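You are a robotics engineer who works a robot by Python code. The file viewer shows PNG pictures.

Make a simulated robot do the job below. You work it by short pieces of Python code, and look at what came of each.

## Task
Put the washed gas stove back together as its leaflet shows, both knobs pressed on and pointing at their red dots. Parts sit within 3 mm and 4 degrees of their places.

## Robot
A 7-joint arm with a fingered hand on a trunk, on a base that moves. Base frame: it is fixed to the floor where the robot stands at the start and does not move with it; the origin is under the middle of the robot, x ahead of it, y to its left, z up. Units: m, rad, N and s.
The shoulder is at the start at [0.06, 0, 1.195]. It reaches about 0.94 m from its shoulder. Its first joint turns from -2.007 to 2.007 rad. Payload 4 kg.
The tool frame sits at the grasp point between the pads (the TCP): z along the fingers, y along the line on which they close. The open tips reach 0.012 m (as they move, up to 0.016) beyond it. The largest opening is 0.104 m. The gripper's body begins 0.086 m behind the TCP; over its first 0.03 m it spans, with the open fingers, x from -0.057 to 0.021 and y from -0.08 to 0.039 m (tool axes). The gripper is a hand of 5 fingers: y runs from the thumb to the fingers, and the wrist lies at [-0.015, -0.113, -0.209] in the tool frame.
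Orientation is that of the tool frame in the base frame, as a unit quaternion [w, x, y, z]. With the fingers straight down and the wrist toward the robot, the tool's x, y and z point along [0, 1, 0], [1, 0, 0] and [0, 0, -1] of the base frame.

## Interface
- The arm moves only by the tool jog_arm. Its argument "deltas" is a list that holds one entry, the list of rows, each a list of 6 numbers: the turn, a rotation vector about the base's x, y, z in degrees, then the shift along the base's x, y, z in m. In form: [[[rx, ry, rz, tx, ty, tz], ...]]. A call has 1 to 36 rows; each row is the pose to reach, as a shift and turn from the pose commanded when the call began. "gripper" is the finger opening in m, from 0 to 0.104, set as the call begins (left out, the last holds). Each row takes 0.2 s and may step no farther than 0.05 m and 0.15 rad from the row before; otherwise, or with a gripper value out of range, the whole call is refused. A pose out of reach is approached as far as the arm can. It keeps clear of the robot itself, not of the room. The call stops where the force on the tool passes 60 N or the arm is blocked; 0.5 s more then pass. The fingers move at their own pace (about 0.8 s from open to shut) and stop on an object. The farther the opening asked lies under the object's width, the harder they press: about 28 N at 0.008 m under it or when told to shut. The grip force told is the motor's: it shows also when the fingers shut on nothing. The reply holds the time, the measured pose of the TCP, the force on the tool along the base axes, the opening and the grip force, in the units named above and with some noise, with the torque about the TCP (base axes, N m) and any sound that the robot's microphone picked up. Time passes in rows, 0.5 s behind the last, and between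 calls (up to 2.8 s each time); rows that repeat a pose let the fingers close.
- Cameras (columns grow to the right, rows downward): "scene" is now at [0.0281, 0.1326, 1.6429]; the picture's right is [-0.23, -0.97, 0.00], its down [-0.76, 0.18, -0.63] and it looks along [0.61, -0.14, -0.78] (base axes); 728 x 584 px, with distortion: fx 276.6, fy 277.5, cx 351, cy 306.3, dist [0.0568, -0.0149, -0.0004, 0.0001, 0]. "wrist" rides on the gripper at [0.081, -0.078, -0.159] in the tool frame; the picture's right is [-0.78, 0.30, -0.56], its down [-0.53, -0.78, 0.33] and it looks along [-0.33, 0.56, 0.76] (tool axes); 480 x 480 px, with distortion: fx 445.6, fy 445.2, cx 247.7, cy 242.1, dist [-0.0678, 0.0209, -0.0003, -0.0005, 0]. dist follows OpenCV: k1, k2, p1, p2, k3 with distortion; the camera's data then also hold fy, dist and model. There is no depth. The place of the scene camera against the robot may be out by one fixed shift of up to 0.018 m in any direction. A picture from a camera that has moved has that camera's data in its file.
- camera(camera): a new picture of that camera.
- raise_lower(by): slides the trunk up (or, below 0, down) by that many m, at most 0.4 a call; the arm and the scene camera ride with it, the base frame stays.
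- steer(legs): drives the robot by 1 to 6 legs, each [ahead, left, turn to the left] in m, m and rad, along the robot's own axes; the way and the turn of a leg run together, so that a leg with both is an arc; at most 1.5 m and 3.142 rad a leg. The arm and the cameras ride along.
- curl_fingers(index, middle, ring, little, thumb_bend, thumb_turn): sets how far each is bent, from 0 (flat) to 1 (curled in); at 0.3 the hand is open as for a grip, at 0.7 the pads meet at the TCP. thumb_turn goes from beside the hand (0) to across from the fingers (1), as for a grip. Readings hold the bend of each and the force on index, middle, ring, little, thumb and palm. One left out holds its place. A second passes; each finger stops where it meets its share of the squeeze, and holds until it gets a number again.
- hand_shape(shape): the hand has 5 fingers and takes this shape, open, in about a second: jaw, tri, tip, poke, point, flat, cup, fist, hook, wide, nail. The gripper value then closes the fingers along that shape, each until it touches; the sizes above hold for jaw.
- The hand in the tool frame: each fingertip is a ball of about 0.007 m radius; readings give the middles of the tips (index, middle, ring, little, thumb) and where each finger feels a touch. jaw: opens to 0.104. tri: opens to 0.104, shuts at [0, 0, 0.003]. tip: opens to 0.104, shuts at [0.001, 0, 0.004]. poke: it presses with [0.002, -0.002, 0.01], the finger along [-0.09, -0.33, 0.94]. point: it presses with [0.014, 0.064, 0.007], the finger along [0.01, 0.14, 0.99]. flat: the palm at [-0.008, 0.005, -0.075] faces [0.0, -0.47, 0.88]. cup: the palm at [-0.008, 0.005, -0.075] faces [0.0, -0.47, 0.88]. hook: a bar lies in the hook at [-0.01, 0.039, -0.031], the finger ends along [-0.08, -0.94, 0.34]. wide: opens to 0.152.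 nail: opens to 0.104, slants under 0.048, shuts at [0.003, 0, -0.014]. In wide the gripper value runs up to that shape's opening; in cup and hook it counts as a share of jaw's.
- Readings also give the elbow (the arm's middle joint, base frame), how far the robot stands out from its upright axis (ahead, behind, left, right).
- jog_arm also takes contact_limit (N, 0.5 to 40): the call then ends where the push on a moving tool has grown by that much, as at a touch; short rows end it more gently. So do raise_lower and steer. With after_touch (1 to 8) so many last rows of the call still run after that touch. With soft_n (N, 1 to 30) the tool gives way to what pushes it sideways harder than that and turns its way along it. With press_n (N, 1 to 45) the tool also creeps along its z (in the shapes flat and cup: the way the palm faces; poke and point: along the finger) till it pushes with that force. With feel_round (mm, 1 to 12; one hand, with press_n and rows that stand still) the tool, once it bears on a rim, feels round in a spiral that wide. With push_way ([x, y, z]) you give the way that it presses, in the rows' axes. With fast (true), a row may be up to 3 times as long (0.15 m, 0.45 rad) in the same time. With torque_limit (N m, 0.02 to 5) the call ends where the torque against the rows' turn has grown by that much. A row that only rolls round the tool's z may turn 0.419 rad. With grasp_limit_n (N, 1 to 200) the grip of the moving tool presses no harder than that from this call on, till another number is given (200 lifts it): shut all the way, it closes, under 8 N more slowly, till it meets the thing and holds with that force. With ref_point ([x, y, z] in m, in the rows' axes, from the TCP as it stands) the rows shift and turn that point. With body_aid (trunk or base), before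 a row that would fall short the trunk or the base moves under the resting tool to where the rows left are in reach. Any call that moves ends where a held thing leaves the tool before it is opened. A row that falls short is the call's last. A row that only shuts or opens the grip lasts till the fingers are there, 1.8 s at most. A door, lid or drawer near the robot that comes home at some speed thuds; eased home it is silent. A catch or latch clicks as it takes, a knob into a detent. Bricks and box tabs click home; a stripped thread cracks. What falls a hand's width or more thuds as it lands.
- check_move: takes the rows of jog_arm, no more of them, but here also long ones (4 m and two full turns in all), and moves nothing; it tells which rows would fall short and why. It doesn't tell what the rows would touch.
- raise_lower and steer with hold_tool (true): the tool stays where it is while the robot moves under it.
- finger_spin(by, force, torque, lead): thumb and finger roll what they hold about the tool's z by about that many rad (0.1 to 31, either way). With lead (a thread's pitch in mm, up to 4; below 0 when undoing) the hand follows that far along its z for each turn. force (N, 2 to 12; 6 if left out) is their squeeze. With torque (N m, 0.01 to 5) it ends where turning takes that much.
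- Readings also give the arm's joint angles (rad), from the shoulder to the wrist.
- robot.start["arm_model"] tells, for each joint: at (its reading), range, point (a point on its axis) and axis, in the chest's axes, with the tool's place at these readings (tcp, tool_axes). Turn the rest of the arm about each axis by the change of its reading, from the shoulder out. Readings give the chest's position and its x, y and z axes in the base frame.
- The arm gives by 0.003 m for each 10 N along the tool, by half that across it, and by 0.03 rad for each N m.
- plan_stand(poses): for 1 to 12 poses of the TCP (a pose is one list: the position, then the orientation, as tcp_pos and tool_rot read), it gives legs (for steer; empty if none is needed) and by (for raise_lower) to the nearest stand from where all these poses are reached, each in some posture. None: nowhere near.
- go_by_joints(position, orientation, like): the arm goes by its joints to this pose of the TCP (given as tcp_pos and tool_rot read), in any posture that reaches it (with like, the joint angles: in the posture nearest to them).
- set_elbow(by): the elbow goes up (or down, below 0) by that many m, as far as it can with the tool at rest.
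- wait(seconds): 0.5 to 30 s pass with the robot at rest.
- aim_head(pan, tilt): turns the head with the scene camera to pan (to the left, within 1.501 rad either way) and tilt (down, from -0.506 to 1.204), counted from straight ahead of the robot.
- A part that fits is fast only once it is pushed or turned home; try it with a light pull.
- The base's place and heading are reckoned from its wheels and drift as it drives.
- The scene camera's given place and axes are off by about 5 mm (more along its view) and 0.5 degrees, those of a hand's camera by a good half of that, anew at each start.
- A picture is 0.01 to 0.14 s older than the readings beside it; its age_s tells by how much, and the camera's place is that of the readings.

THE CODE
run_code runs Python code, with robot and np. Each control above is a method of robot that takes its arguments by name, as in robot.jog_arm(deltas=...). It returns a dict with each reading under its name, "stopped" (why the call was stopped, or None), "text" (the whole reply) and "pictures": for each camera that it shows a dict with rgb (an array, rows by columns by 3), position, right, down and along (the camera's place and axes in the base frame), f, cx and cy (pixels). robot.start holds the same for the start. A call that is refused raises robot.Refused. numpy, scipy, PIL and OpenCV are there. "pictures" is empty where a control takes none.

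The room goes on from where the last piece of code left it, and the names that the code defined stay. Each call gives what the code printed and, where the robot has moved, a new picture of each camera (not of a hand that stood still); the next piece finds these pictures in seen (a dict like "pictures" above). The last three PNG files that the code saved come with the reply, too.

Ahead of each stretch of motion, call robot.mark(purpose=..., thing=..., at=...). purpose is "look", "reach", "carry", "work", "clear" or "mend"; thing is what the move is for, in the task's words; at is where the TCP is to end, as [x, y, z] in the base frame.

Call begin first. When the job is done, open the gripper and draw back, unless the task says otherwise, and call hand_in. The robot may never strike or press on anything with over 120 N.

Request:
begin()

```text
The code runs in /workdir/runs/start0.
time_s: 0.0
tcp_pos: [0.4191, -0.2371, 1.2157]
tool_rot: [0.0, 0.707, 0.707, 0.0]
ft_force: [0.4, -0.6, -0.2]
ft_torque: [-0.03, 0.01, 0.02]
grip_width: 0.1035
grip_force: 0.0
shape: jaw
bend: [0.3, 0.3, 0.3, 0.3, 0.3, 0.97]
finger forces: [0.1, 0.0, 0.1, 0.0, 0.1, 0.0]
fingertips: [[0.0064, 0.0588, 0.0029], [-0.0106, 0.0599, 0.0037], [-0.0273, 0.059, 0.0], [-0.0427, 0.0572, -0.0194], [-0.0005, -0.059, 0.0025]]
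joint angles: [0.562, 0.065, -0.248, 1.855, 0.641, 0.85, -1.147]
elbow: [0.078, -0.0142, 1.546]
trunk travel left (down, up): [-0.775, 0.215]
robot x, y, heading: [-0.0, -0.0004, -0.001]
stands out: [0.495, 0.276, 0.276, 0.309]
chest position: [0.0012, 0.0009, 1.1943]
chest axes: [[1.0, 0.0, -0.0007], [0.0, 1.0, 0.0], [0.0007, 0.0, 1.0]]
head pan, tilt: [-0.229, 0.894]
at 0 s; pictures: scene, wrist
```

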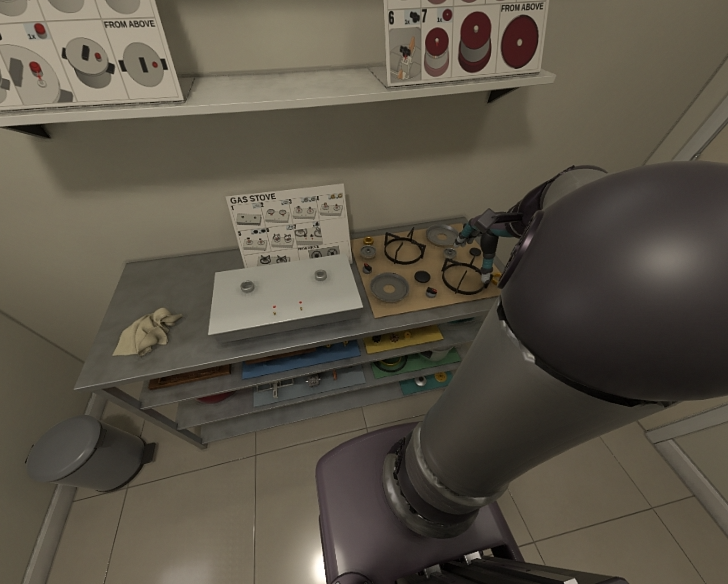

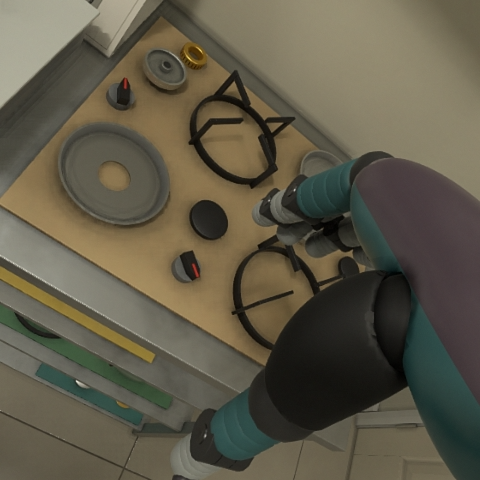

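```python
from PIL import Image
import cv2, json
print(robot.start.keys())
S=robot.start['pictures']['scene']; W=robot.start['pictures']['wrist']
for k in S: 
    if k!='rgb': print(k,S[k],W.get(k))
print(robot.start['arm_model'])
def crop(p,x0,y0,x1,y1,s,name):
    im=Image.fromarray(p['rgb'][y0:y1,x0:x1]).resize((int((x1-x0)*s),int((y1-y0)*s)),Image.LANCZOS); im.save(name)
crop(S,215,175,365,285,7,'a.png')
crop(S,345,205,525,325,6,'b.png')
crop(W,0,0,400,400,2.5,'c.png')
```

```text
dict_keys(['stopped', 'text', 'time_s', 'tcp_pos', 'tool_rot', 'ft_force', 'ft_torque', 'grip_width', 'grip_force', 'shape', 'bend', 'finger forces', 'fingertips', 'joint angles', 'elbow', 'trunk travel left (down, up)', 'robot x, y, heading', 'stands out', 'chest position', 'chest axes', 'head pan, tilt', 'pictures', 'arm_model'])
position [0.0281 0.1326 1.6429] [ 0.3394 -0.1563  1.3754]
right [-2.272e-01 -9.739e-01  2.000e-04] [ 0.2959 -0.7768  0.5561]
down [-0.7599  0.1771 -0.6255] [-0.7768 -0.5344 -0.3332]
along [ 0.6091 -0.1422 -0.7802] [ 0.5559 -0.3334 -0.7615]
f 276.6 445.6
cx 351.0 247.7
cy 306.3 242.1
fy 277.5 445.2
dist [ 0.0568 -0.0149 -0.0004  0.0001  0.    ] [-0.0678  0.0209 -0.0003 -0.0005  0.    ]
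model radial radial
age_s 0.031 0.018
{'at': [0.56252, 0.06528, -0.24819, 1.85511, 0.63966, 0.85015, -1.14633], 'range': [[-1.95477, 1.95477], [-0.31416, 2.70526], [-2.56563, 2.56563], [0.03491, 2.6529], [-2.86234, 2.86234], [-2.00713, 2.00713], [-3.00197, 3.00197]], 'point': [[0.0593, -0.0001, -0.0998], [0.0592, -0.0001, 0.0002], [0.0649, -0.0037, 0.1049], [0.0783, -0.0123, 0.3494], [0.1505, -0.089, 0.3113], [0.3038, -0.2519, 0.2303], [0.346, -0.2519, 0.1744]], 'axis': [[0.0007, 0.0, -1.0], [0.5333, 0.846, 0.0004], [0.0545, -0.0349, 0.9979], [0.7243, 0.6893, -0.0155], [0.6444, -0.6848, -0.3403], [0.7275, 0.4118, 0.5488], [0.6023, -0.0001, -0.7983]], 'slides': [False, False, False, False, False, False, False], 'tcp': [0.4174, -0.237, 0.0212], 'tool_axes': [[0.0001, 1.0, -0.0001], [1.0, -0.0001, 0.0006], [0.0006, -0.0001, -1.0]]}
at 0 s; pictures: a.png, b.png, c.png
```

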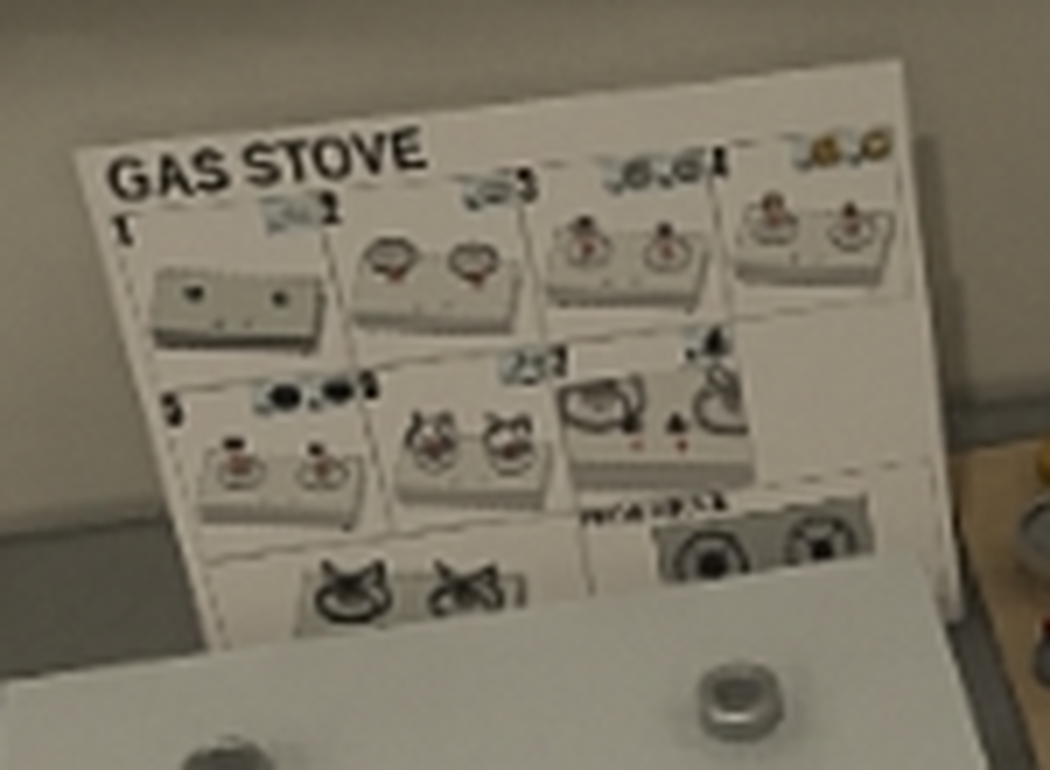

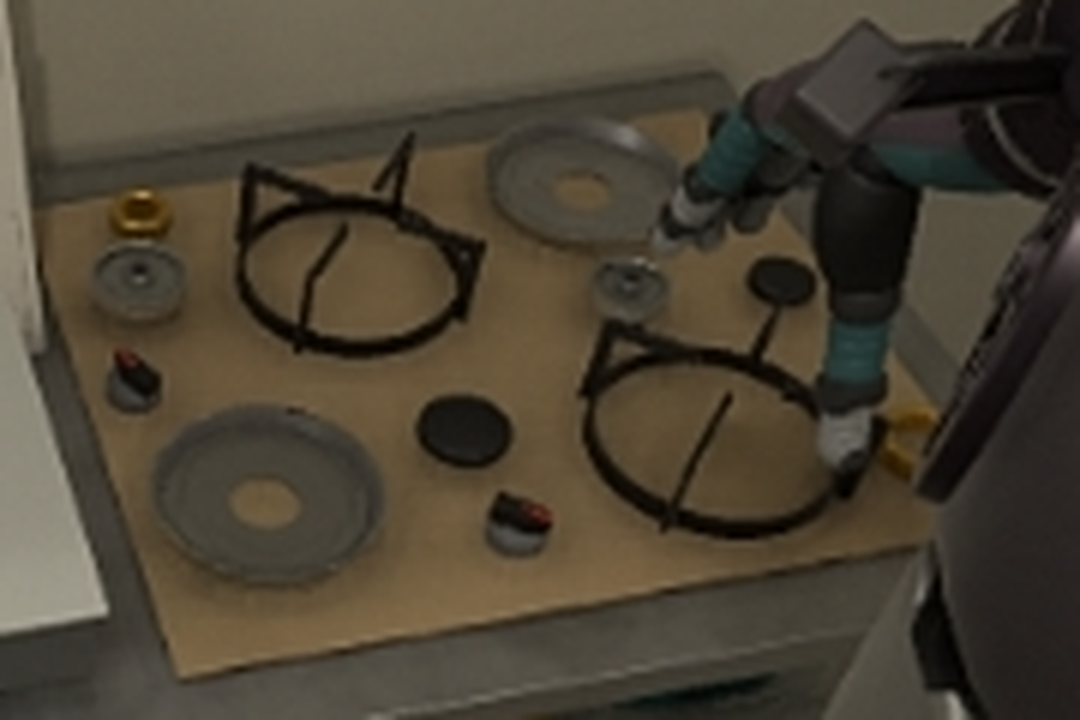

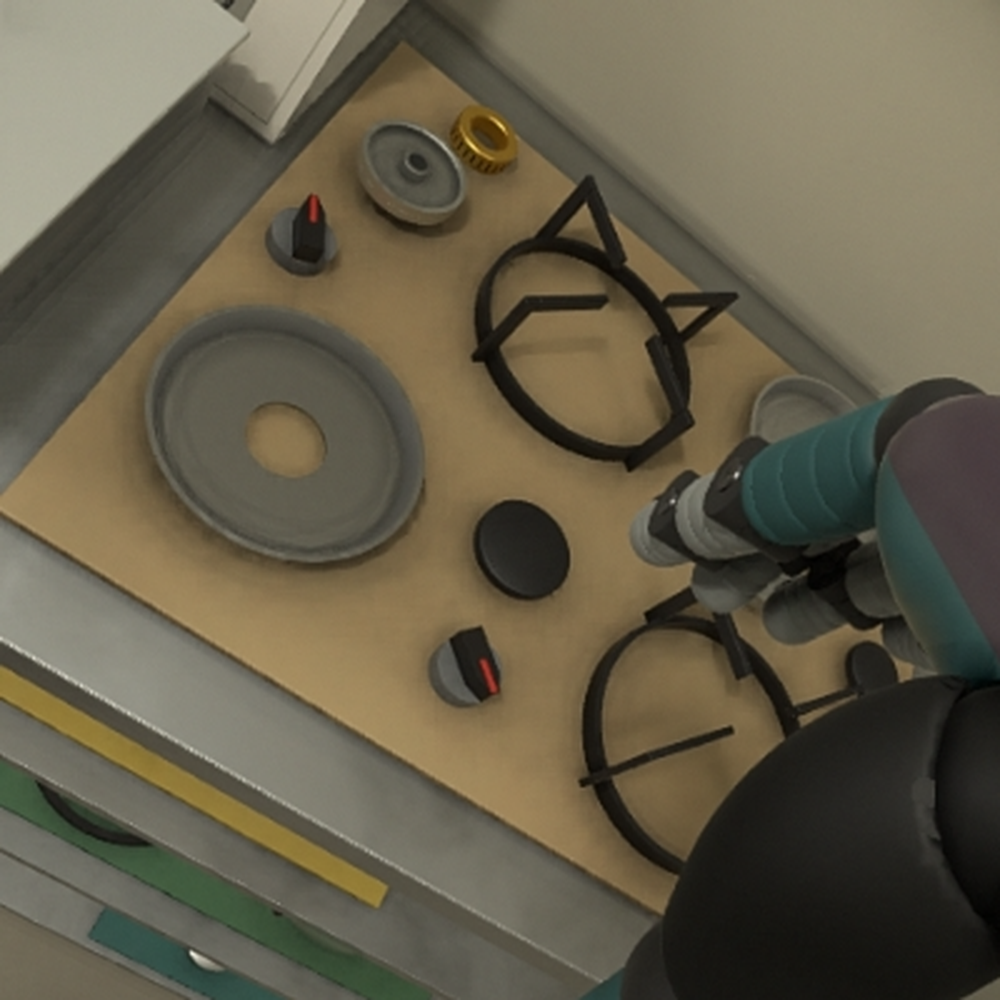

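```python
from scipy.spatial.transform import Rotation as Rot
np.set_printoptions(precision=4,suppress=True,linewidth=150)
def Kof(p): return np.array([[p['f'],0,p['cx']],[0,p['fy'],p['cy']],[0,0,1.]])
def Rof(p):
    R=np.array([p['right'],p['down'],p['along']],float).T
    u,s,vt=np.linalg.svd(R); return u@vt
def ray(p,u,v):
    n=cv2.undistortPointsIter(np.array([[[u,v]]],float),Kof(p),np.array(p['dist'],float),None,None,(3,50,1e-10))[0,0]
    d=Rof(p)@np.array([n[0],n[1],1]); return np.array(p['position'],float),d/np.linalg.norm(d)
def onz(p,u,v,z):
    o,d=ray(p,u,v); return o+d*(z-o[2])/d[2]
def proj(p,X):
    X=np.atleast_2d(np.array(X,float)); c=(X-np.array(p['position']))@Rof(p)
    return cv2.projectPoints(c,np.zeros(3),np.zeros(3),Kof(p),np.array(p['dist'],float))[0][:,0]
def tri(obs):
    A=np.zeros((3,3));b=np.zeros(3);rs=[]
    for p,u,v in obs:
        o,d=ray(p,u,v);M=np.eye(3)-np.outer(d,d);A+=M;b+=M@o;rs.append((o,M))
    X=np.linalg.solve(A,b); return X,[round(float(np.linalg.norm(M@(X-o))),4) for o,M in rs]
sb=lambda x,y:(S,345+(x+.5)/6-.5,205+(y+.5)/6-.5)
wc=lambda x,y:(W,(x+.5)/2.5-.5,(y+.5)/2.5-.5)
for n,a,b in [('pan1',(265,503),(287,439)),('cap big',(464,429),(522,548)),('base big',(139,272),(416,163)),('ring small',(141,207),(486,131)),('knob1 red',(124,358),(314,209)),('knob2 red',(538,515),(489,676)),('matcorner',(178,679),(-3,497)),('matcorner2',(42,212),(402,42))]:
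    print(n,tri([sb(*a),wc(*b)]))
print('stove corner',tri([sb(107,612),wc(248,33)]))
for z in (0.82,0.85,0.88,.9):
    print(z,[onz(S,*uv,z) for uv in [(247,286),(320.5,274.5),(274,307),(301,302.5),(208,334),(363,307),(215,272),(348,255)]])
crop(S,195,235,375,355,6,'a.png')
```

```text
pan1 (array([ 0.6769, -0.1659,  0.8729]), [0.003, 0.003])
cap big (array([ 0.6887, -0.2986,  0.8952]), [0.0037, 0.0037])
base big (array([ 0.8838, -0.1389,  0.8918]), [0.0036, 0.0036])
ring small (array([ 0.9626, -0.1621,  0.8819]), [0.0044, 0.0044])
knob1 red (array([ 0.8083, -0.1089,  0.8864]), [0.004, 0.004])
knob2 red (array([ 0.6016, -0.3064,  0.9089]), [0.0028, 0.0028])
matcorner (array([ 0.5665, -0.0766,  0.8655]), [0.0004, 0.0004])
matcorner2 (array([ 0.965 , -0.0889,  0.8908]), [0.0026, 0.0026])
stove corner (array([ 0.5588, -0.05  ,  1.0761]), [0.0855, 0.0855])
0.82 [array([0.8667, 0.3658, 0.82  ]), array([0.8654, 0.0684, 0.82  ]), array([0.7334, 0.2675, 0.82  ]), array([0.7324, 0.1657, 0.82  ]), array([0.6634, 0.4959, 0.82  ]), array([ 0.6568, -0.0611,  0.82  ]), array([0.9771, 0.4935, 0.82  ]), array([ 0.9585, -0.0708,  0.82  ])]
0.85 [array([0.8361, 0.3573, 0.85  ]), array([0.8348, 0.0708, 0.85  ]), array([0.7077, 0.2626, 0.85  ]), array([0.7067, 0.1645, 0.85  ]), array([0.6403, 0.4827, 0.85  ]), array([ 0.6339, -0.054 ,  0.85  ]), array([0.9425, 0.4803, 0.85  ]), array([ 0.9246, -0.0634,  0.85  ])]
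0.88 [array([0.8055, 0.3488, 0.88  ]), array([0.8043, 0.0731, 0.88  ]), array([0.682 , 0.2577, 0.88  ]), array([0.681 , 0.1633, 0.88  ]), array([0.6171, 0.4694, 0.88  ]), array([ 0.611, -0.047,  0.88 ]), array([0.9079, 0.4672, 0.88  ]), array([ 0.8907, -0.056 ,  0.88  ])]
0.9 [array([0.7852, 0.3431, 0.9   ]), array([0.784 , 0.0747, 0.9   ]), array([0.6648, 0.2544, 0.9   ]), array([0.6639, 0.1625, 0.9   ]), array([0.6017, 0.4606, 0.9   ]), array([ 0.5957, -0.0423,  0.9   ]), array([0.8848, 0.4584, 0.9   ]), array([ 0.8681, -0.0511,  0.9   ])]
at 0 s; pictures: a.png
```

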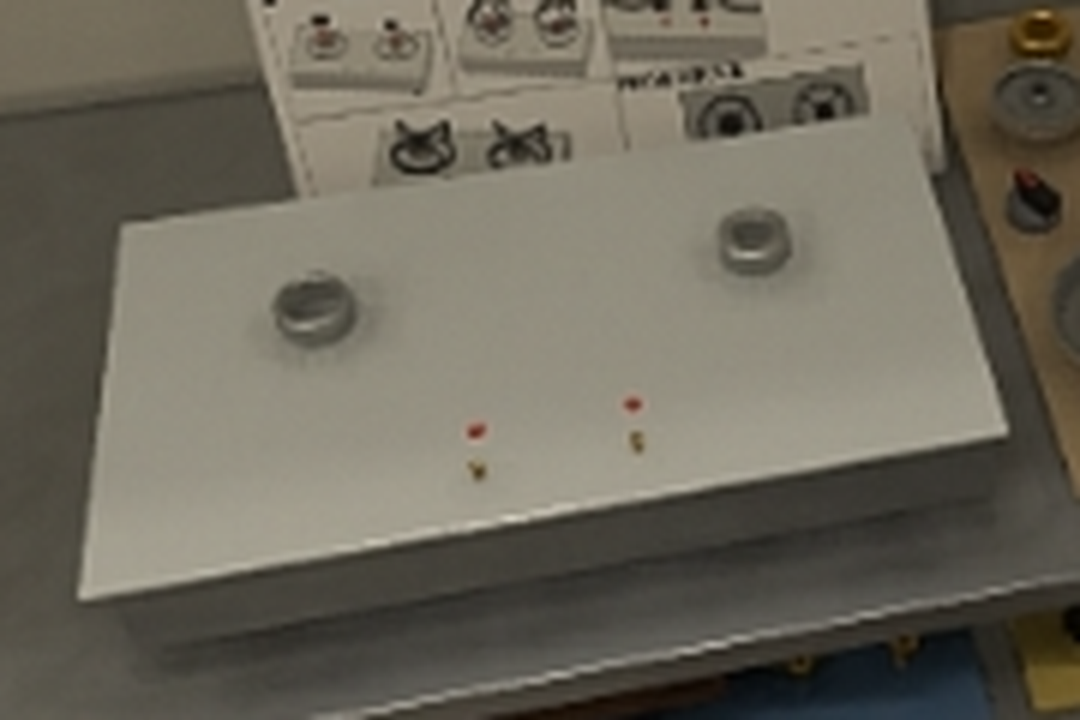

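```python
def onx(p,u,v,x):
    o,d=ray(p,u,v); return o+d*(x-o[0])/d[0]
print('table',[onz(S,*uv,0.868) for uv in [(75,388),(250,352),(430,316),(126,262),(465,217)]])
print('wrist table edge',[onz(W,*uv,0.868) for uv in [(0,256),(240,393)]], 'back',onz(W,166,0,.868),onz(W,340,150,.868))
print('shelf wall',[onx(S,*uv,1.03) for uv in [(200,77),(370,67)]])
for z in (1.3,1.35,1.4): print(z,[onz(S,*uv,z) for uv in [(200,106),(550,76),(0,118)]])
print('floor legs',[onz(S,*uv,0) for uv in [(205,448)]])
for n,a in [('pan2',(580,189)),('base small',(631,278)),('cap small',(781,279)),('ring big',(912,432)),('grate2',(727,440)),('grate1',(356,275))]:
    print(n,onz(*sb(*a),0.88))
def quat(R): q=Rot.from_matrix(R).as_quat(); return [q[3],q[0],q[1],q[2]]
def Rq(q): return Rot.from_quat([q[1],q[2],q[3],q[0]]).as_matrix()
R0=np.array([[0,1,0],[1,0,0],[0,0,-1.]]).T
def Rdown(yaw): return Rot.from_euler('z',yaw,degrees=True).as_matrix()@R0
poses=[[.88,-.52,.88]+quat(Rdown(-30)),[.96,-.16,.88]+quat(Rdown(0)),[.62,-.6,.88]+quat(Rdown(-40)),[.74,.33,.96]+quat(Rdown(30)),[.74,.33,1.06]+quat(Rdown(30)),[.6,.16,.96]+quat(Rdown(0)),[.6,-.3,.88]+quat(Rdown(0))]
print(robot.plan_stand(poses=poses))
Image.fromarray(S['rgb']).resize((1456,1168),Image.LANCZOS).save('a.png')
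```

```text
table [array([0.5231, 0.8133, 0.868 ]), array([0.5262, 0.3428, 0.868 ]), array([ 0.5287, -0.2664,  0.868 ]), array([1.055 , 0.8118, 0.868 ]), array([ 1.0374, -0.6586,  0.868 ])]
wrist table edge [array([ 0.5091, -0.1145,  0.868 ]), array([ 0.503 , -0.4444,  0.868 ])] back [ 1.0341 -0.0755  0.868 ] [ 1.0255 -0.4944  0.868 ]
shelf wall [array([1.03  , 0.3045, 1.4297]), array([ 1.03  , -0.1568,  1.4322])]
1.3 [array([1.2813, 0.3795, 1.3   ]), array([ 1.3039, -1.019 ,  1.3   ]), array([1.2706, 0.9629, 1.3   ])]
1.35 [array([1.0985, 0.3435, 1.35  ]), array([ 1.1179, -0.851 ,  1.35  ]), array([1.0894, 0.8418, 1.35  ])]
1.4 [array([0.9158, 0.3075, 1.4   ]), array([ 0.9318, -0.6831,  1.4   ]), array([0.9083, 0.7207, 1.4   ])]
floor legs [array([0.5506, 0.8061, 0.    ])]
pan2 [ 0.9167 -0.481   0.88  ]
base small [ 0.8171 -0.4737  0.88  ]
cap small [ 0.7918 -0.5722  0.88  ]
ring big [ 0.6385 -0.5787  0.88  ]
grate2 [ 0.6589 -0.4636  0.88  ]
grate1 [ 0.8648 -0.2906  0.88  ]
{'stopped': None, 'text': 'legs: [[0.225, -0.15, 0.0]]\nby: 0.0', 'legs': [[0.225, -0.15, 0.0]], 'by': 0.0, 'pictures': {}}
at 0 s; pictures: scene, wrist, a.png
```

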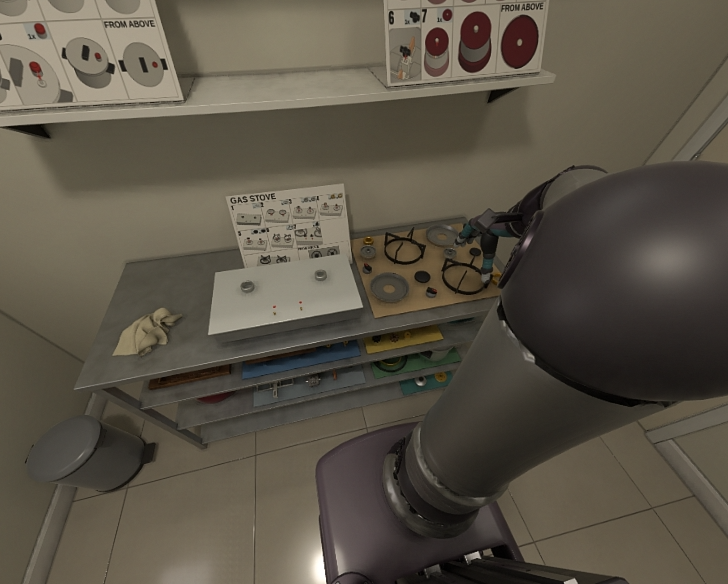

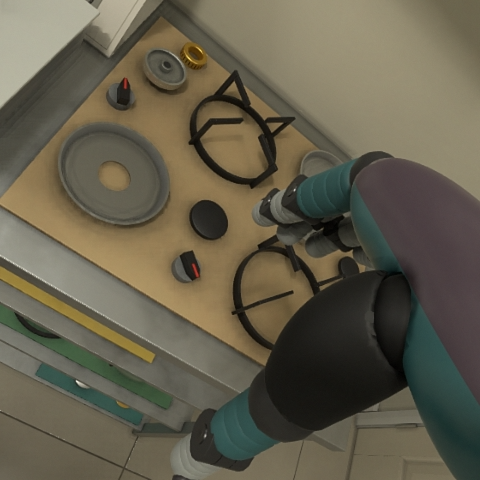

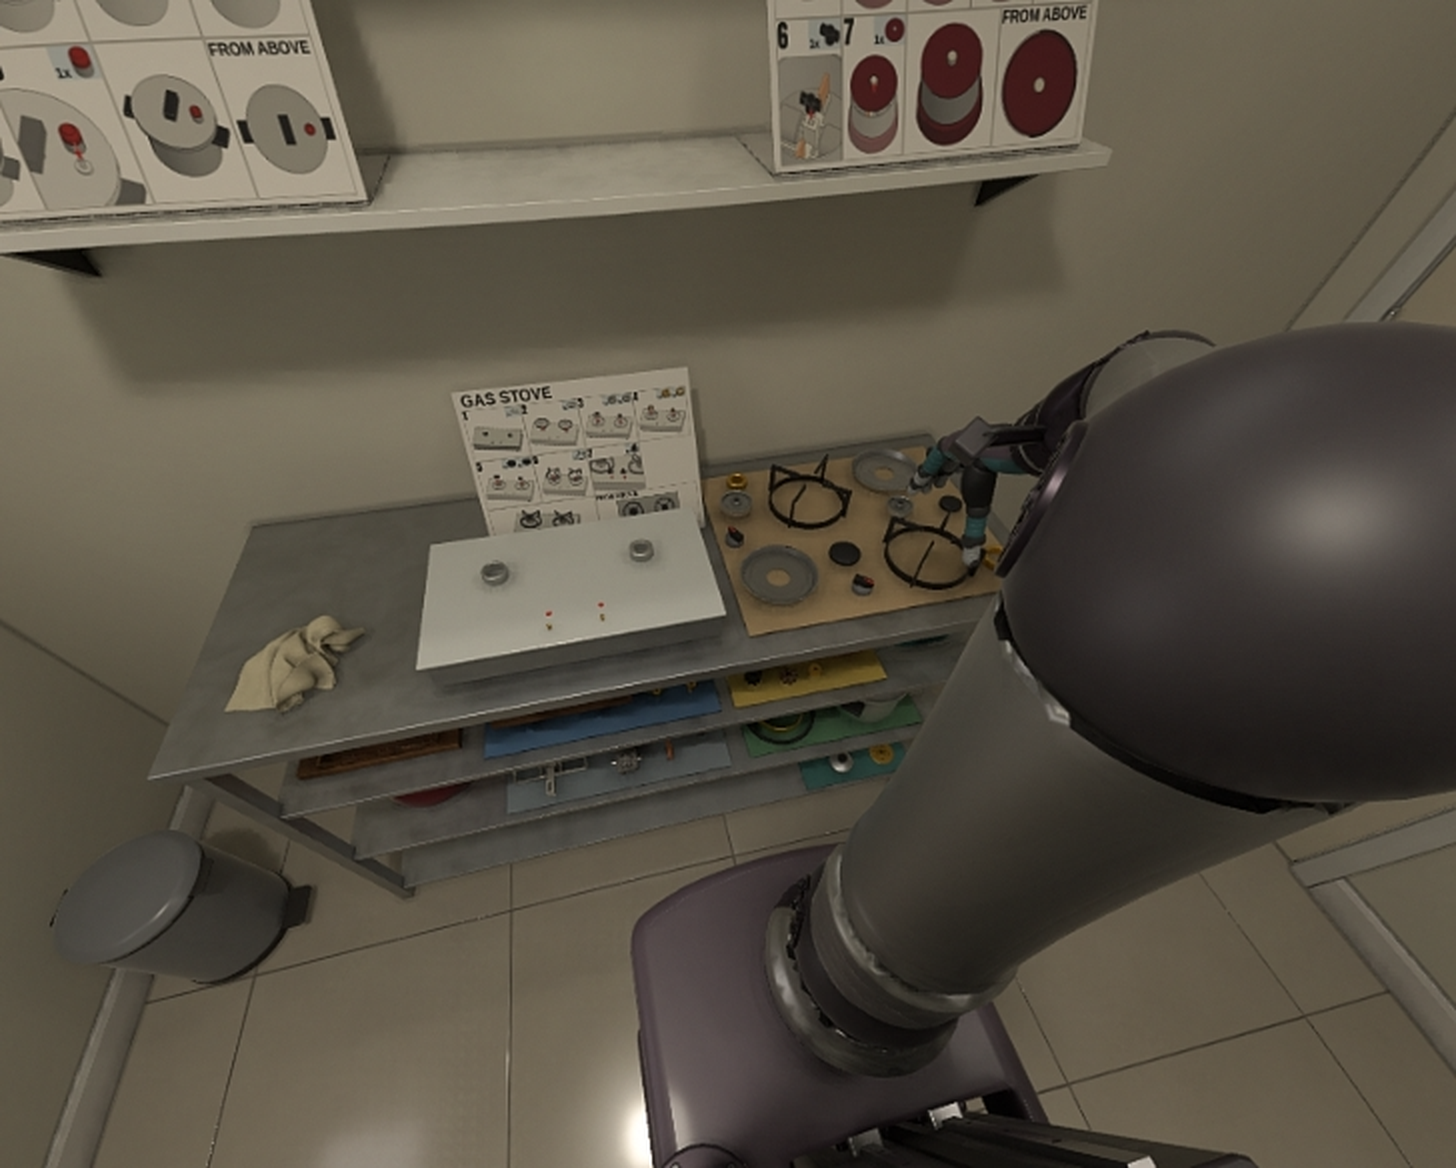

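```python
robot.mark(purpose='reach',thing='gas stove parts',at=[0.599,-0.347,1.216])
r=robot.steer(legs=[[0.18,-0.11,0.0]])
print(r['text'])
P=[]  # picture log
def log(r,tag):
    for k,p in r['pictures'].items():
        q=dict(p); q['cam']=k; q['tag']=tag; q['tcp']=r.get('tcp_pos'); q['rot']=r.get('tool_rot'); P.append(q)
log(r,'stand'); print(len(P))
```

```text
time_s: 2.0
tcp_pos: [0.6011, -0.3413, 1.2157]
tool_rot: [-0.001, 0.706, 0.709, -0.001]
ft_force: [0.5, -0.8, 0.3]
ft_torque: [-0.02, -0.04, -0.01]
grip_width: 0.1035
grip_force: 0.0
shape: jaw
bend: [0.3, 0.3, 0.3, 0.3, 0.3, 0.97]
finger forces: [0.0, 0.0, 0.0, 0.0, 0.0, 0.0]
fingertips: [[0.0064, 0.0588, 0.0029], [-0.0106, 0.0599, 0.0037], [-0.0273, 0.059, 0.0], [-0.0427, 0.0572, -0.0194], [-0.0005, -0.059, 0.0025]]
joint angles: [0.562, 0.066, -0.248, 1.855, 0.639, 0.85, -1.145]
elbow: [0.2562, -0.1182, 1.5431]
trunk travel left (down, up): [-0.775, 0.215]
robot x, y, heading: [0.1784, -0.1069, 0.003]
stands out: [0.496, 0.276, 0.276, 0.309]
chest position: [0.1791, -0.1076, 1.1958]
chest axes: [[1.0, 0.006, -0.0009], [-0.006, 1.0, 0.0001], [0.0009, -0.0001, 1.0]]
head pan, tilt: [-0.229, 0.894]
0
at 2 s; pictures: scene, wrist
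```

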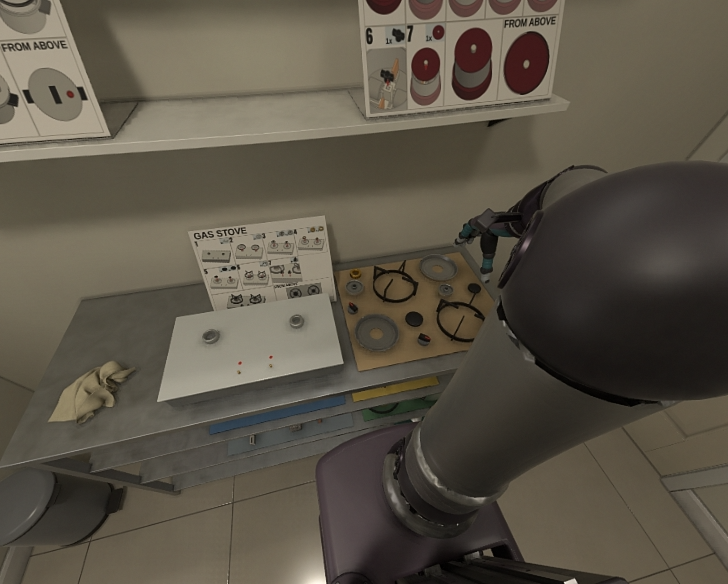

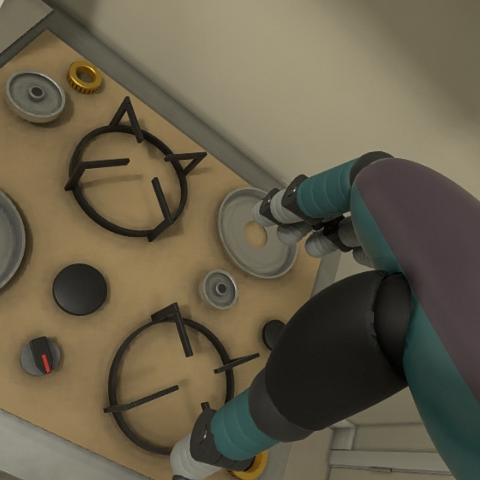

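```python
def snap(cam,n=4):
    ps=[robot.camera(camera=cam)['pictures'][cam] for _ in range(n)]
    q=dict(ps[-1]); q['rgb']=np.clip(np.mean([p['rgb'].astype(float) for p in ps],0)+.5,0,255).astype(np.uint8)
    for k in ('position','right','down','along'): q[k]=np.mean([p[k] for p in ps],0)
    return q
r=robot.camera(camera='scene'); print(r['text'])
S1=snap('scene',8); W1=snap('wrist',6)
def crop(p,x0,y0,x1,y1,s,name,gain=1.0,gam=1.0):
    a=p['rgb'][y0:y1,x0:x1].astype(float)/255
    a=np.clip(a*gain,0,1)**gam*255
    im=Image.fromarray(a.astype(np.uint8)).resize((int((x1-x0)*s),int((y1-y0)*s)),Image.BICUBIC); im.save(name)
crop(S1,185,210,345,320,8,'a.png',1.4)
crop(S1,330,245,510,375,7,'b.png',1.4)
crop(W1,0,0,340,480,2.5,'c.png',1.3,.8)
print(S1['position'],W1['position'], r.get('time_s'))
```

```text
taken
[0.2063 0.0257 1.6429] [ 0.5207 -0.2615  1.3752] None
at 2 s; pictures: a.png, b.png, c.png
```

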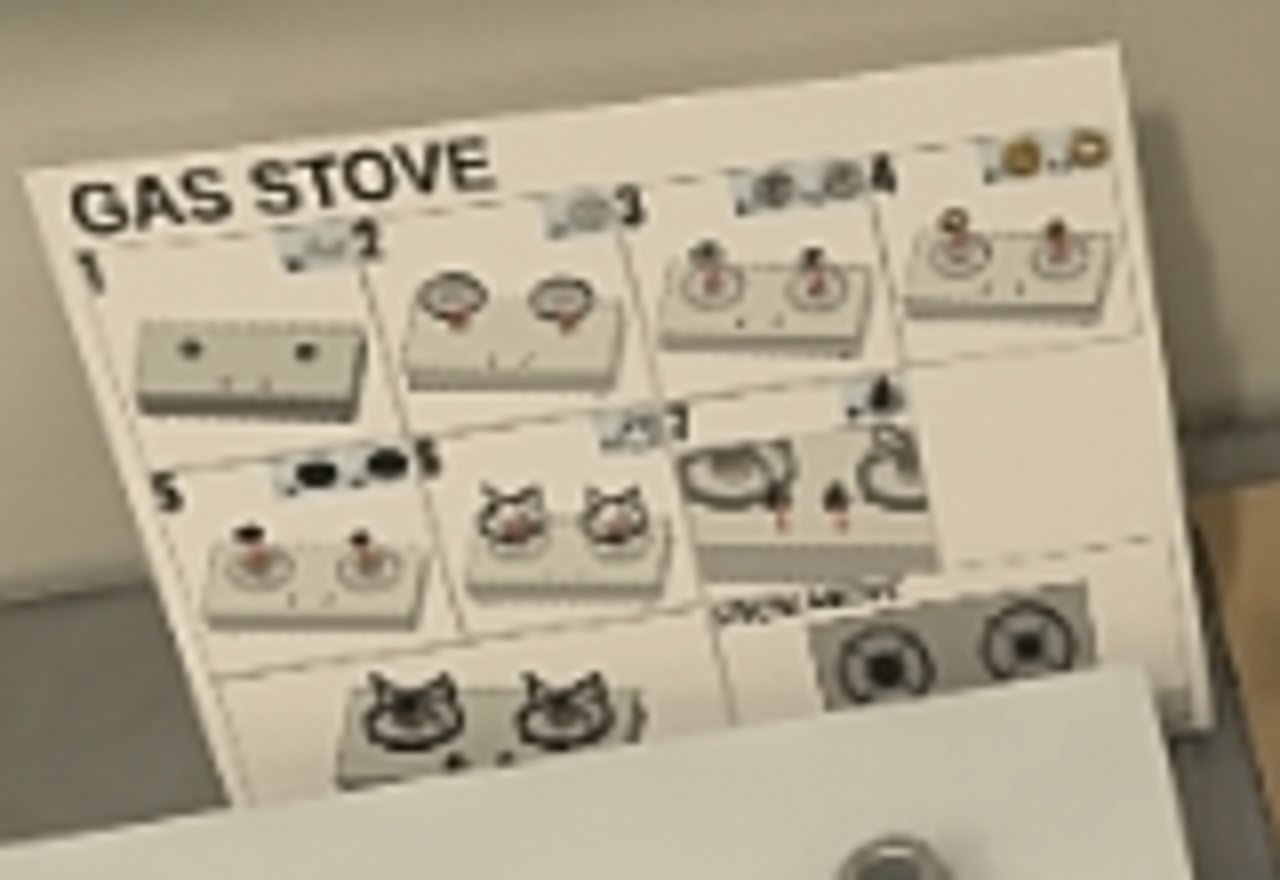

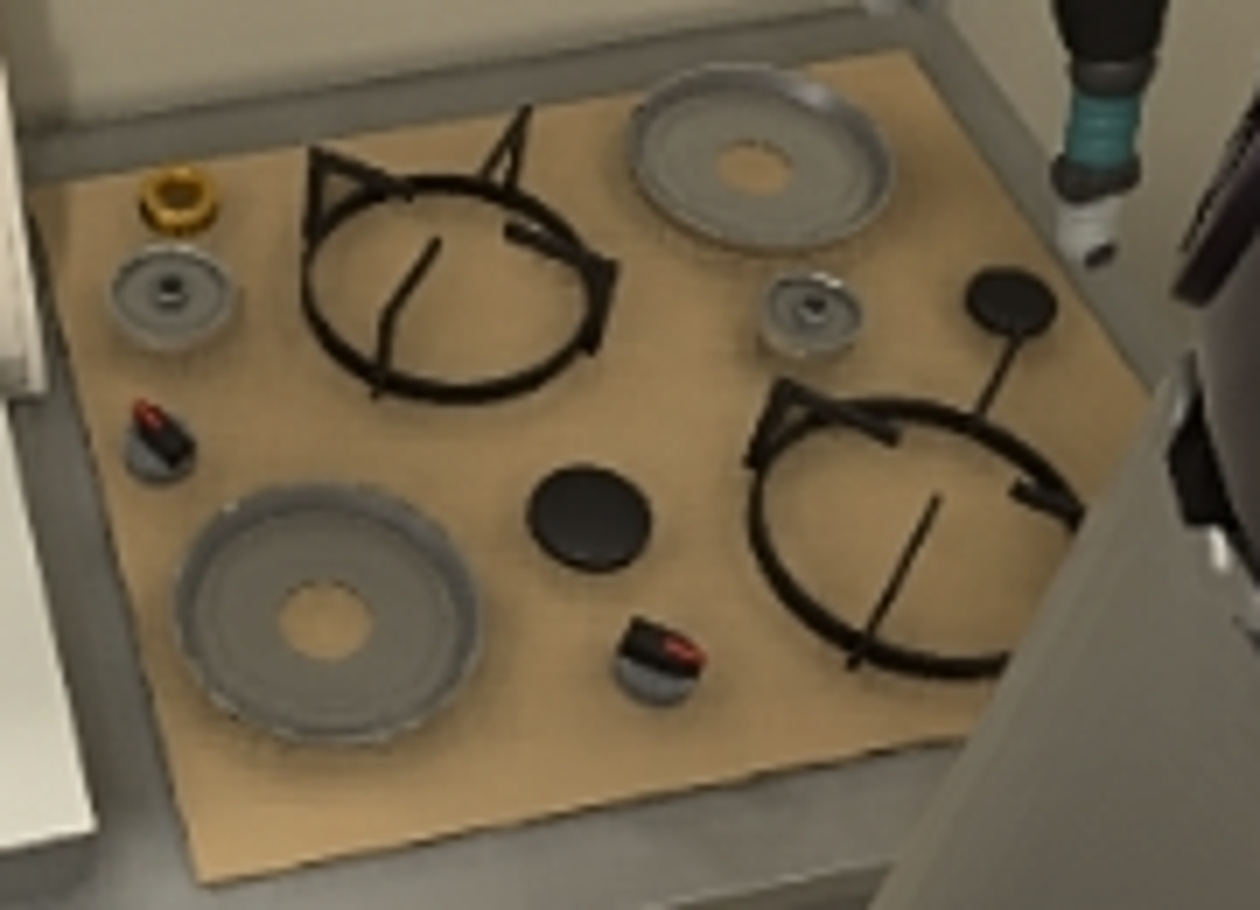

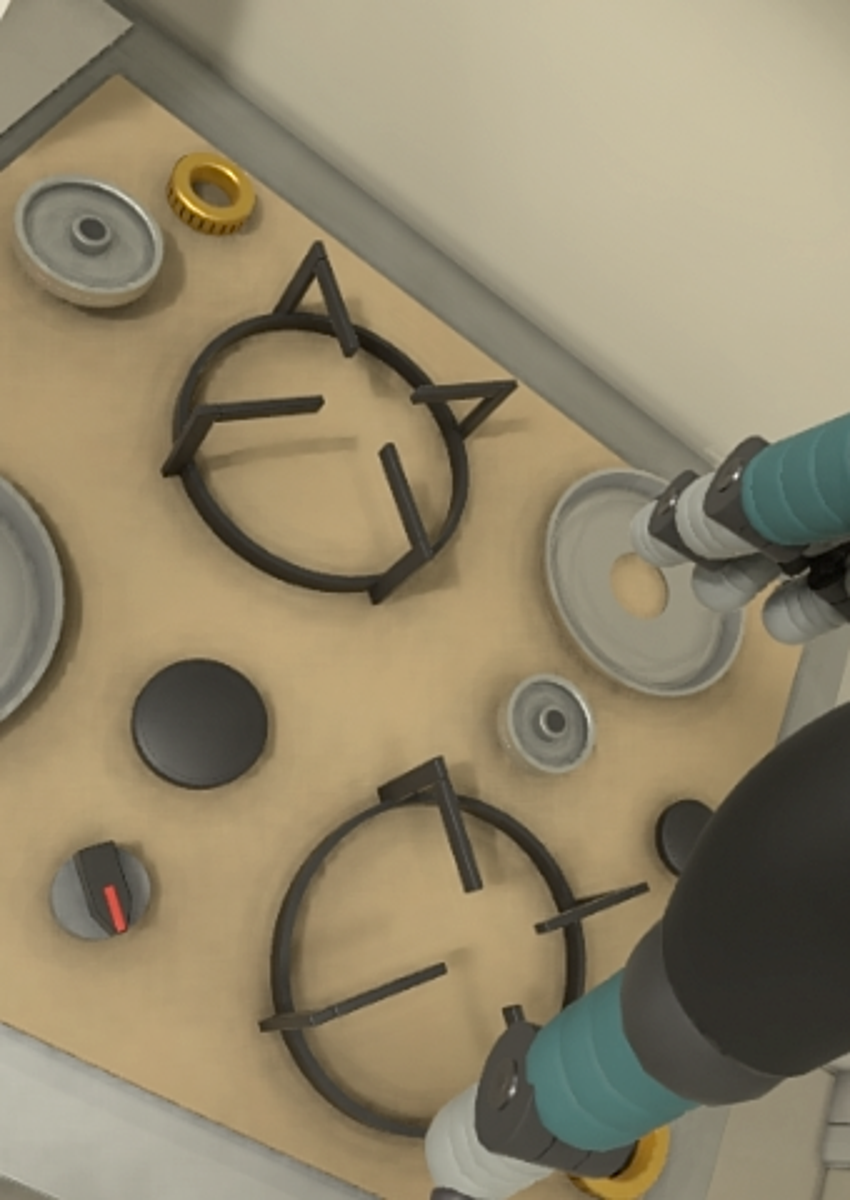

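```python
sa=lambda x,y:(S,215+(x+.5)/7-.5,175+(y+.5)/7-.5)
s1a=lambda x,y:(S1,185+(x+.5)/8-.5,210+(y+.5)/8-.5)
print('leaf TL',tri([sa(75,150),s1a(24,172)]),'TR',tri([sa(902,60),s1a(1120,43)]),'BR',tri([sa(962,618),s1a(1212,730)]))
crop(S1,150,295,360,415,6,'a.png',1.2)
# camera in tool frame
tcp=np.array(robot.start['tcp_pos']);Rt=Rq(robot.start['tool_rot'])
CAMP=Rt.T@(np.array(W['position'])-tcp); CAMR=Rt.T@Rof(W); print(CAMP,CAMR)
def camat(pos,R):
    q=dict(W); Rc=R@CAMR; q['position']=np.array(pos)+R@CAMP; q['right'],q['down'],q['along']=Rc.T; return q
w1c=lambda x,y:(W1,(x+.5)/2.5-.5,(y+.5)/2.5-.5)
for n,a,b in [('cap big',(522,548),(200,721)),('base big',(416,163),(91,229)),('ring small',(486,131),(211,184)),('knob2 red',(489,676),(116,908)),('matcorner2',(402,42),(119,73)),('prong',(606,300),(322,402)),('prong2',(732,731),(445,967)),('ptop',(589,177),(319,242)),('ptop',(737,295),(516,383))]:
    print(n,tri([wc(*a),w1c(*b)]))
```

```text
leaf TL (array([1.0037, 0.3486, 1.1225]), [0.0009, 0.0009]) TR (array([ 0.9965, -0.0656,  1.1262]), [0.0008, 0.0008]) BR (array([ 0.839 , -0.0619,  0.8808]), [0.0012, 0.0012])
[ 0.0808 -0.0797 -0.1597] [[-0.7767 -0.5344 -0.3334]
 [ 0.2959 -0.7768  0.5559]
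 [-0.556   0.3332  0.7615]]
cap big (array([ 0.7015, -0.3069,  0.8719]), [0.0001, 0.0001])
base big (array([ 0.8789, -0.139 ,  0.8916]), [0.0002, 0.0002])
ring small (array([ 0.9604, -0.1622,  0.8779]), [0.0002, 0.0002])
knob2 red (array([ 0.6109, -0.3149,  0.8877]), [0.0002, 0.0002])
matcorner2 (array([ 1.005 , -0.0841,  0.8565]), [0.0003, 0.0003])
prong (array([ 0.8464, -0.2728,  0.928 ]), [0.0001, 0.0001])
prong2 (array([ 0.6408, -0.4413,  0.9262]), [0.0002, 0.0002])
ptop (array([ 0.9283, -0.228 ,  0.927 ]), [0.0002, 0.0002])
ptop (array([ 0.9289, -0.3503,  0.9297]), [0.0001, 0.0001])
at 2 s; pictures: a.png
```

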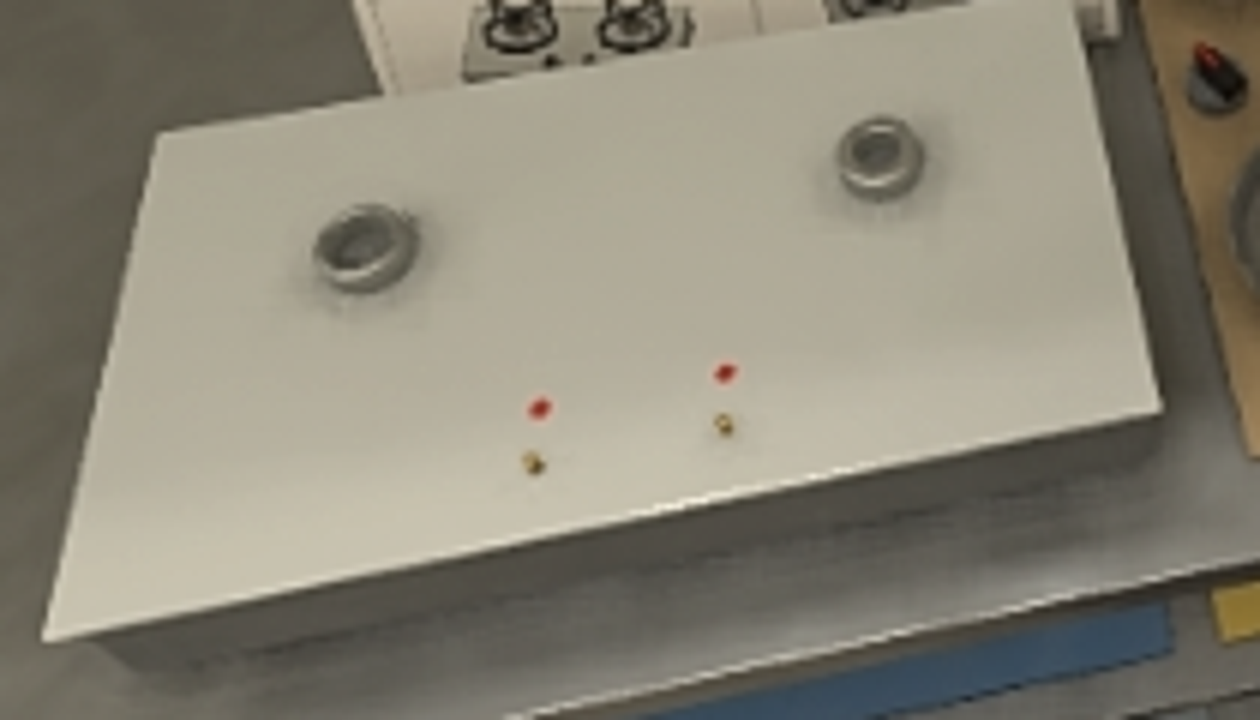

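```python
for i in range(3):
    p=robot.camera(camera='wrist')['pictures']['wrist']; print(p['position'],p['along'],p['right'])
sA=lambda x,y:(S,195+(x+.5)/6-.5,235+(y+.5)/6-.5)
s1A=lambda x,y:(S1,150+(x+.5)/6-.5,295+(y+.5)/6-.5)
s1b=lambda x,y:(S1,330+(x+.5)/7-.5,245+(y+.5)/7-.5)
for n,a,b in [('FL',(78,600),(42,640)),('FR',(1008,434),(1163,410)),('BL',(121,224),(157,133)),('dotL',(476,431),(540,408)),('dotR',(633,404),(726,373)),('shL',(478,470),(534,463)),('shR',(637,442),(724,424)),('sockL',(314,303),(362,243)),('sockR',(754,234),(879,154))]:
    print(n,tri([sA(*a),s1A(*b)]))
for n,a,b in [('pan1',(265,503),(326,621)),('matc',(178,679),(199,884)),('pan2',(580,189),(754,167)),('matc3',(703,109),(905,48)),('knob2',(538,515),(681,650))]:
    print(n,tri([sb(*a),s1b(*b)]))
```

```text
[ 0.5207 -0.2615  1.3752] [ 0.5575 -0.3297 -0.7619] [ 0.3012 -0.7749  0.5557]
[ 0.5207 -0.2615  1.3752] [ 0.5575 -0.3297 -0.7619] [ 0.3012 -0.7749  0.5557]
[ 0.5207 -0.2615  1.3752] [ 0.5575 -0.3297 -0.7619] [ 0.3012 -0.7749  0.5557]
FL (array([0.5671, 0.4425, 0.9414]), [0.0009, 0.0009])
FR (array([ 0.5626, -0.0322,  0.9429]), [0.0015, 0.0015])
BL (array([0.8315, 0.4381, 0.9456]), [0.0012, 0.0012])
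dotL (array([0.6263, 0.2458, 0.9466]), [0.0013, 0.0013])
dotR (array([0.6229, 0.1621, 0.9504]), [0.0013, 0.0013])
shL (array([0.5963, 0.2459, 0.951 ]), [0.0009, 0.0009])
shR (array([0.5961, 0.1634, 0.9512]), [0.0008, 0.0008])
sockL (array([0.7268, 0.3254, 0.9606]), [0.0009, 0.0009])
sockR (array([0.7195, 0.0793, 0.967 ]), [0.001, 0.001])
pan1 (array([ 0.6768, -0.1649,  0.8765]), [0.0012, 0.0012])
matc (array([ 0.5652, -0.0767,  0.8673]), [0.0009, 0.0009])
pan2 (array([ 0.9049, -0.4752,  0.8895]), [0.0019, 0.0019])
matc3 (array([ 0.9944, -0.6178,  0.8723]), [0.001, 0.001])
knob2 (array([ 0.6145, -0.3129,  0.8956]), [0.0001, 0.0001])
at 2 s; pictures: none, as the robot has not moved
```

```python
mask=np.zeros((480,480),np.uint8)
cv2.fillPoly(mask,[np.array([(250,205),(290,175),(385,148),(480,190),(480,480),(168,480),(168,445),(205,408),(250,380),(275,320),(320,280),(305,255),(255,225)])],1)
TL=np.array([.995,.349,1.112]);TR=np.array([.99,-.066,1.115]);BR=np.array([.83,-.062,.87]);BL=TL+BR-TR
lp=np.array([TL+(TR-TL)*a+(BL-TL)*b for a in np.linspace(.02,.98,9) for b in np.linspace(.1,.85,6)])
sp=np.array([[.715,.325,.95],[.715,.08,.95],[.588,.245,.94],[.588,.163,.94]])
def vis(c,X):
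    uv=proj(c,X); ok=(uv>8).all(1)&(uv<472).all(1)&(((X-c['position'])@np.array(c['along']))>0)
    ii=np.clip(uv,0,479).astype(int); return ok&(mask[ii[:,1],ii[:,0]]==0)
res=[]
for yaw in range(-20,61,10):
  for x in np.arange(.48,.76,.04):
    for y in np.arange(-.25,.3,.04):
      for z in (1.1,1.15,1.2,1.25):
        c=camat([x,y,z],Rdown(yaw)); v=vis(c,lp); s=vis(c,sp)
        res.append((v.mean()+.1*s.sum()-1.0*np.linalg.norm(c['position']-lp.mean(0)),yaw,x,y,z,v.mean(),s,np.linalg.norm(c['position']-lp.mean(0))))
res.sort(key=lambda t:-t[0])
for t in res[:15]: print(np.round(t[:6],2),t[6],round(t[7],2))
```

```text
[  0.64 -20.     0.64   0.27   1.25   0.81] [ True  True  True  True] 0.57
[  0.62 -20.     0.6    0.27   1.25   0.81] [ True  True  True  True] 0.6
[  0.61 -20.     0.56   0.27   1.25   0.83] [ True  True  True  True] 0.62
[  0.61 -10.     0.64   0.23   1.2    0.74] [ True  True  True  True] 0.53
[0.59 0.   0.6  0.19 1.25 0.78] [ True  True  True  True] 0.59
[  0.57 -20.     0.6    0.27   1.15   0.7 ] [ True  True  True  True] 0.53
[  0.57 -20.     0.56   0.27   1.2    0.76] [ True  True  True  True] 0.59
[  0.57 -20.     0.52   0.27   1.25   0.81] [ True  True  True  True] 0.65
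[  0.56 -20.     0.52   0.23   1.25   0.8 ] [ True  True  True  True] 0.63
[  0.56 -20.     0.6    0.27   1.2    0.72] [ True  True  True  True] 0.56
[  0.56 -20.     0.64   0.23   1.25   0.81] [False  True  True  True] 0.56
[  0.55 -20.     0.6    0.23   1.25   0.83] [False  True  True  True] 0.58
[  0.55 -10.     0.6    0.23   1.25   0.74] [ True  True  True  True] 0.59
[  0.54 -20.     0.56   0.23   1.25   0.85] [False  True  True  True] 0.61
[  0.54 -10.     0.52   0.19   1.25   0.78] [ True  True  True  True] 0.63
at 2 s; pictures: none, as the robot has not moved
```

```python
from scipy.spatial.transform import Slerp
CAMP=np.array([0.081,-0.078,-0.159])
# camera axes in tool frame, from the start pose (tool at nominal R0 within 1e-3)
am=robot.start['arm_model']; ch=np.array(robot.start['chest axes']).T
Rt0=np.array(am['tool_axes']).T
CAMR=(R0).T@Rof(W)
def tool_from_cam(p):
    R=Rof(p)@CAMR.T; return np.array(p['position'])-R@CAMP,R
print(tool_from_cam(W),tool_from_cam(W1))
class C: pass
cmd=C(); cmd.p,cmd.R=tool_from_cam(W1)
def densify(way,rad):
    pts=[np.array(w[0],float) for w in way]; Rs=[Rot.from_matrix(w[1]) for w in way]
    sl=Slerp(np.arange(len(way)),Rot.concatenate(Rs))
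    us=np.linspace(0,len(way)-1,200*(len(way)-1)+1)
    lin=lambda u:np.array([np.interp(u,np.arange(len(pts)),[p[k] for p in pts]) for k in range(3)]).T
    X=lin(us); U=us.copy()
    for i in range(1,len(way)-1):
        l0=np.linalg.norm(pts[i]-pts[i-1]); l1=np.linalg.norm(pts[i+1]-pts[i])
        if min(l0,l1)<1e-5: continue
        rr=rad[i-1] if hasattr(rad,'__len__') else rad
        a=min(.5,rr/l0); b=min(.5,rr/l1)
        m=(us>=i-a)&(us<=i+b); t=(us[m]-(i-a))/(a+b); t=t[:,None]
        X[m]=(1-t)**2*lin(i-a)+2*t*(1-t)*pts[i]+t**2*lin(i+b)
        U[m]=((1-t)**2*(i-a)+2*t*(1-t)*i+t**2*(i+b))[:,0]
    return X,sl(np.clip(U,0,len(way)-1))
def mkrows(way,v=.04,w=.12,rad=.04,ramp=2.0):
    way=[(cmd.p,cmd.R)]+[(x[0],x[1]) for x in way]
    X,Q=densify(way,rad)
    dp=np.linalg.norm(np.diff(X,axis=0),axis=1); da=(Q[1:]*Q[:-1].inv()).magnitude()
    s=np.r_[0,np.cumsum(np.maximum(np.maximum(dp/v,da/w),1e-9))]; L=s[-1]
    n=max(1,int(np.ceil(L+min(ramp,L))))
    t=np.linspace(0,n,400); rp=max(min(ramp,n/2),1e-3); vel=np.minimum(1,np.minimum(t,n-t)/rp+1e-6); ss=np.r_[0,np.cumsum((vel[1:]+vel[:-1])/2)]; ss*=L/ss[-1]
    sk=np.interp(np.arange(1,n+1),t,ss); idx=np.interp(sk,s,np.arange(len(s)))
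    sl=Slerp(np.arange(len(s)),Q); rows=[]
    for k in idx:
        p=np.array([np.interp(k,np.arange(len(s)),X[:,j]) for j in range(3)]); R=sl(k).as_matrix()
        rows.append(list(Rot.from_matrix(R@cmd.R.T).as_rotvec(degrees=True))+list(p-cmd.p))
    return [[float(x) for x in r] for r in rows]
def brief(r):
    print({k:r.get(k) for k in ('stopped','time_s','tcp_pos','ft_force','ft_torque','grip_width','grip_force','finger forces','joint angles')})
    extra=[l for l in r['text'].split('\n') if l.split(':')[0] not in r]
    if extra: print('  ',extra)
    for k in r:
        if k not in robot.start: print('  ',k,r[k])
last=None
def sync(r=None):
    p=robot.camera(camera='wrist')['pictures']['wrist']; cmd.p,cmd.R=tool_from_cam(p)
def go(way,v=.04,w=.12,rad=.04,ramp=2.0,extra=0,**kw):
    global last
    rows=mkrows(way,v,w,rad,ramp); rows+=[rows[-1]]*extra
    r=robot.jog_arm(deltas=[rows],**kw); last=r; brief(r)
    if r['stopped'] or any(k in kw for k in('press_n','soft_n')): sync()
    else: cmd.p,cmd.R=np.array(way[-1][0],float),way[-1][1]
    if 'wrist' in r['pictures']:
        p,R=tool_from_cam(r['pictures']['wrist']); print('   cam-tcp',p,'err',(p-cmd.p)*1000,Rot.from_matrix(R@cmd.R.T).as_rotvec(degrees=True))
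    return r
def chk(way,**kw):
    rows=mkrows(way,**kw); print(len(rows),robot.check_move(deltas=[rows])['text'])
way=[([.63,.2,1.18],Rdown(-5))]
chk(way)
c=camat(*way[0]); print(vis(c,lp).reshape(9,6).T*1,proj(c,sp))
```

```text
(array([ 0.4174, -0.2373,  1.2164]), array([[-0.,  1., -0.],
       [ 1., -0.,  0.],
       [-0.,  0., -1.]])) (array([ 0.5991, -0.342 ,  1.2161]), array([[-0.0063,  1.    , -0.0007],
       [ 1.    ,  0.0063,  0.0002],
       [ 0.0002, -0.0007, -1.    ]]))
16 every row is in reach
fingertips at the last pose, as now bent (base frame): [[0.688, 0.202, 1.177], [0.687, 0.185, 1.176], [0.686, 0.168, 1.18], [0.682, 0.153, 1.199], [0.571, 0.206, 1.178]]
[[0 0 0 1 1 1 1 1 1]
 [0 0 1 1 1 1 1 0 0]
 [1 1 1 1 1 1 0 0 0]
 [1 1 1 1 1 1 0 0 0]
 [1 1 1 1 1 0 0 0 0]
 [1 1 1 1 1 1 1 1 0]] [[ -5.7408 223.4258]
 [233.0449 337.5911]
 [ 12.5204 409.3065]
 [109.3732 441.5622]]
at 2 s; pictures: scene, wrist
```

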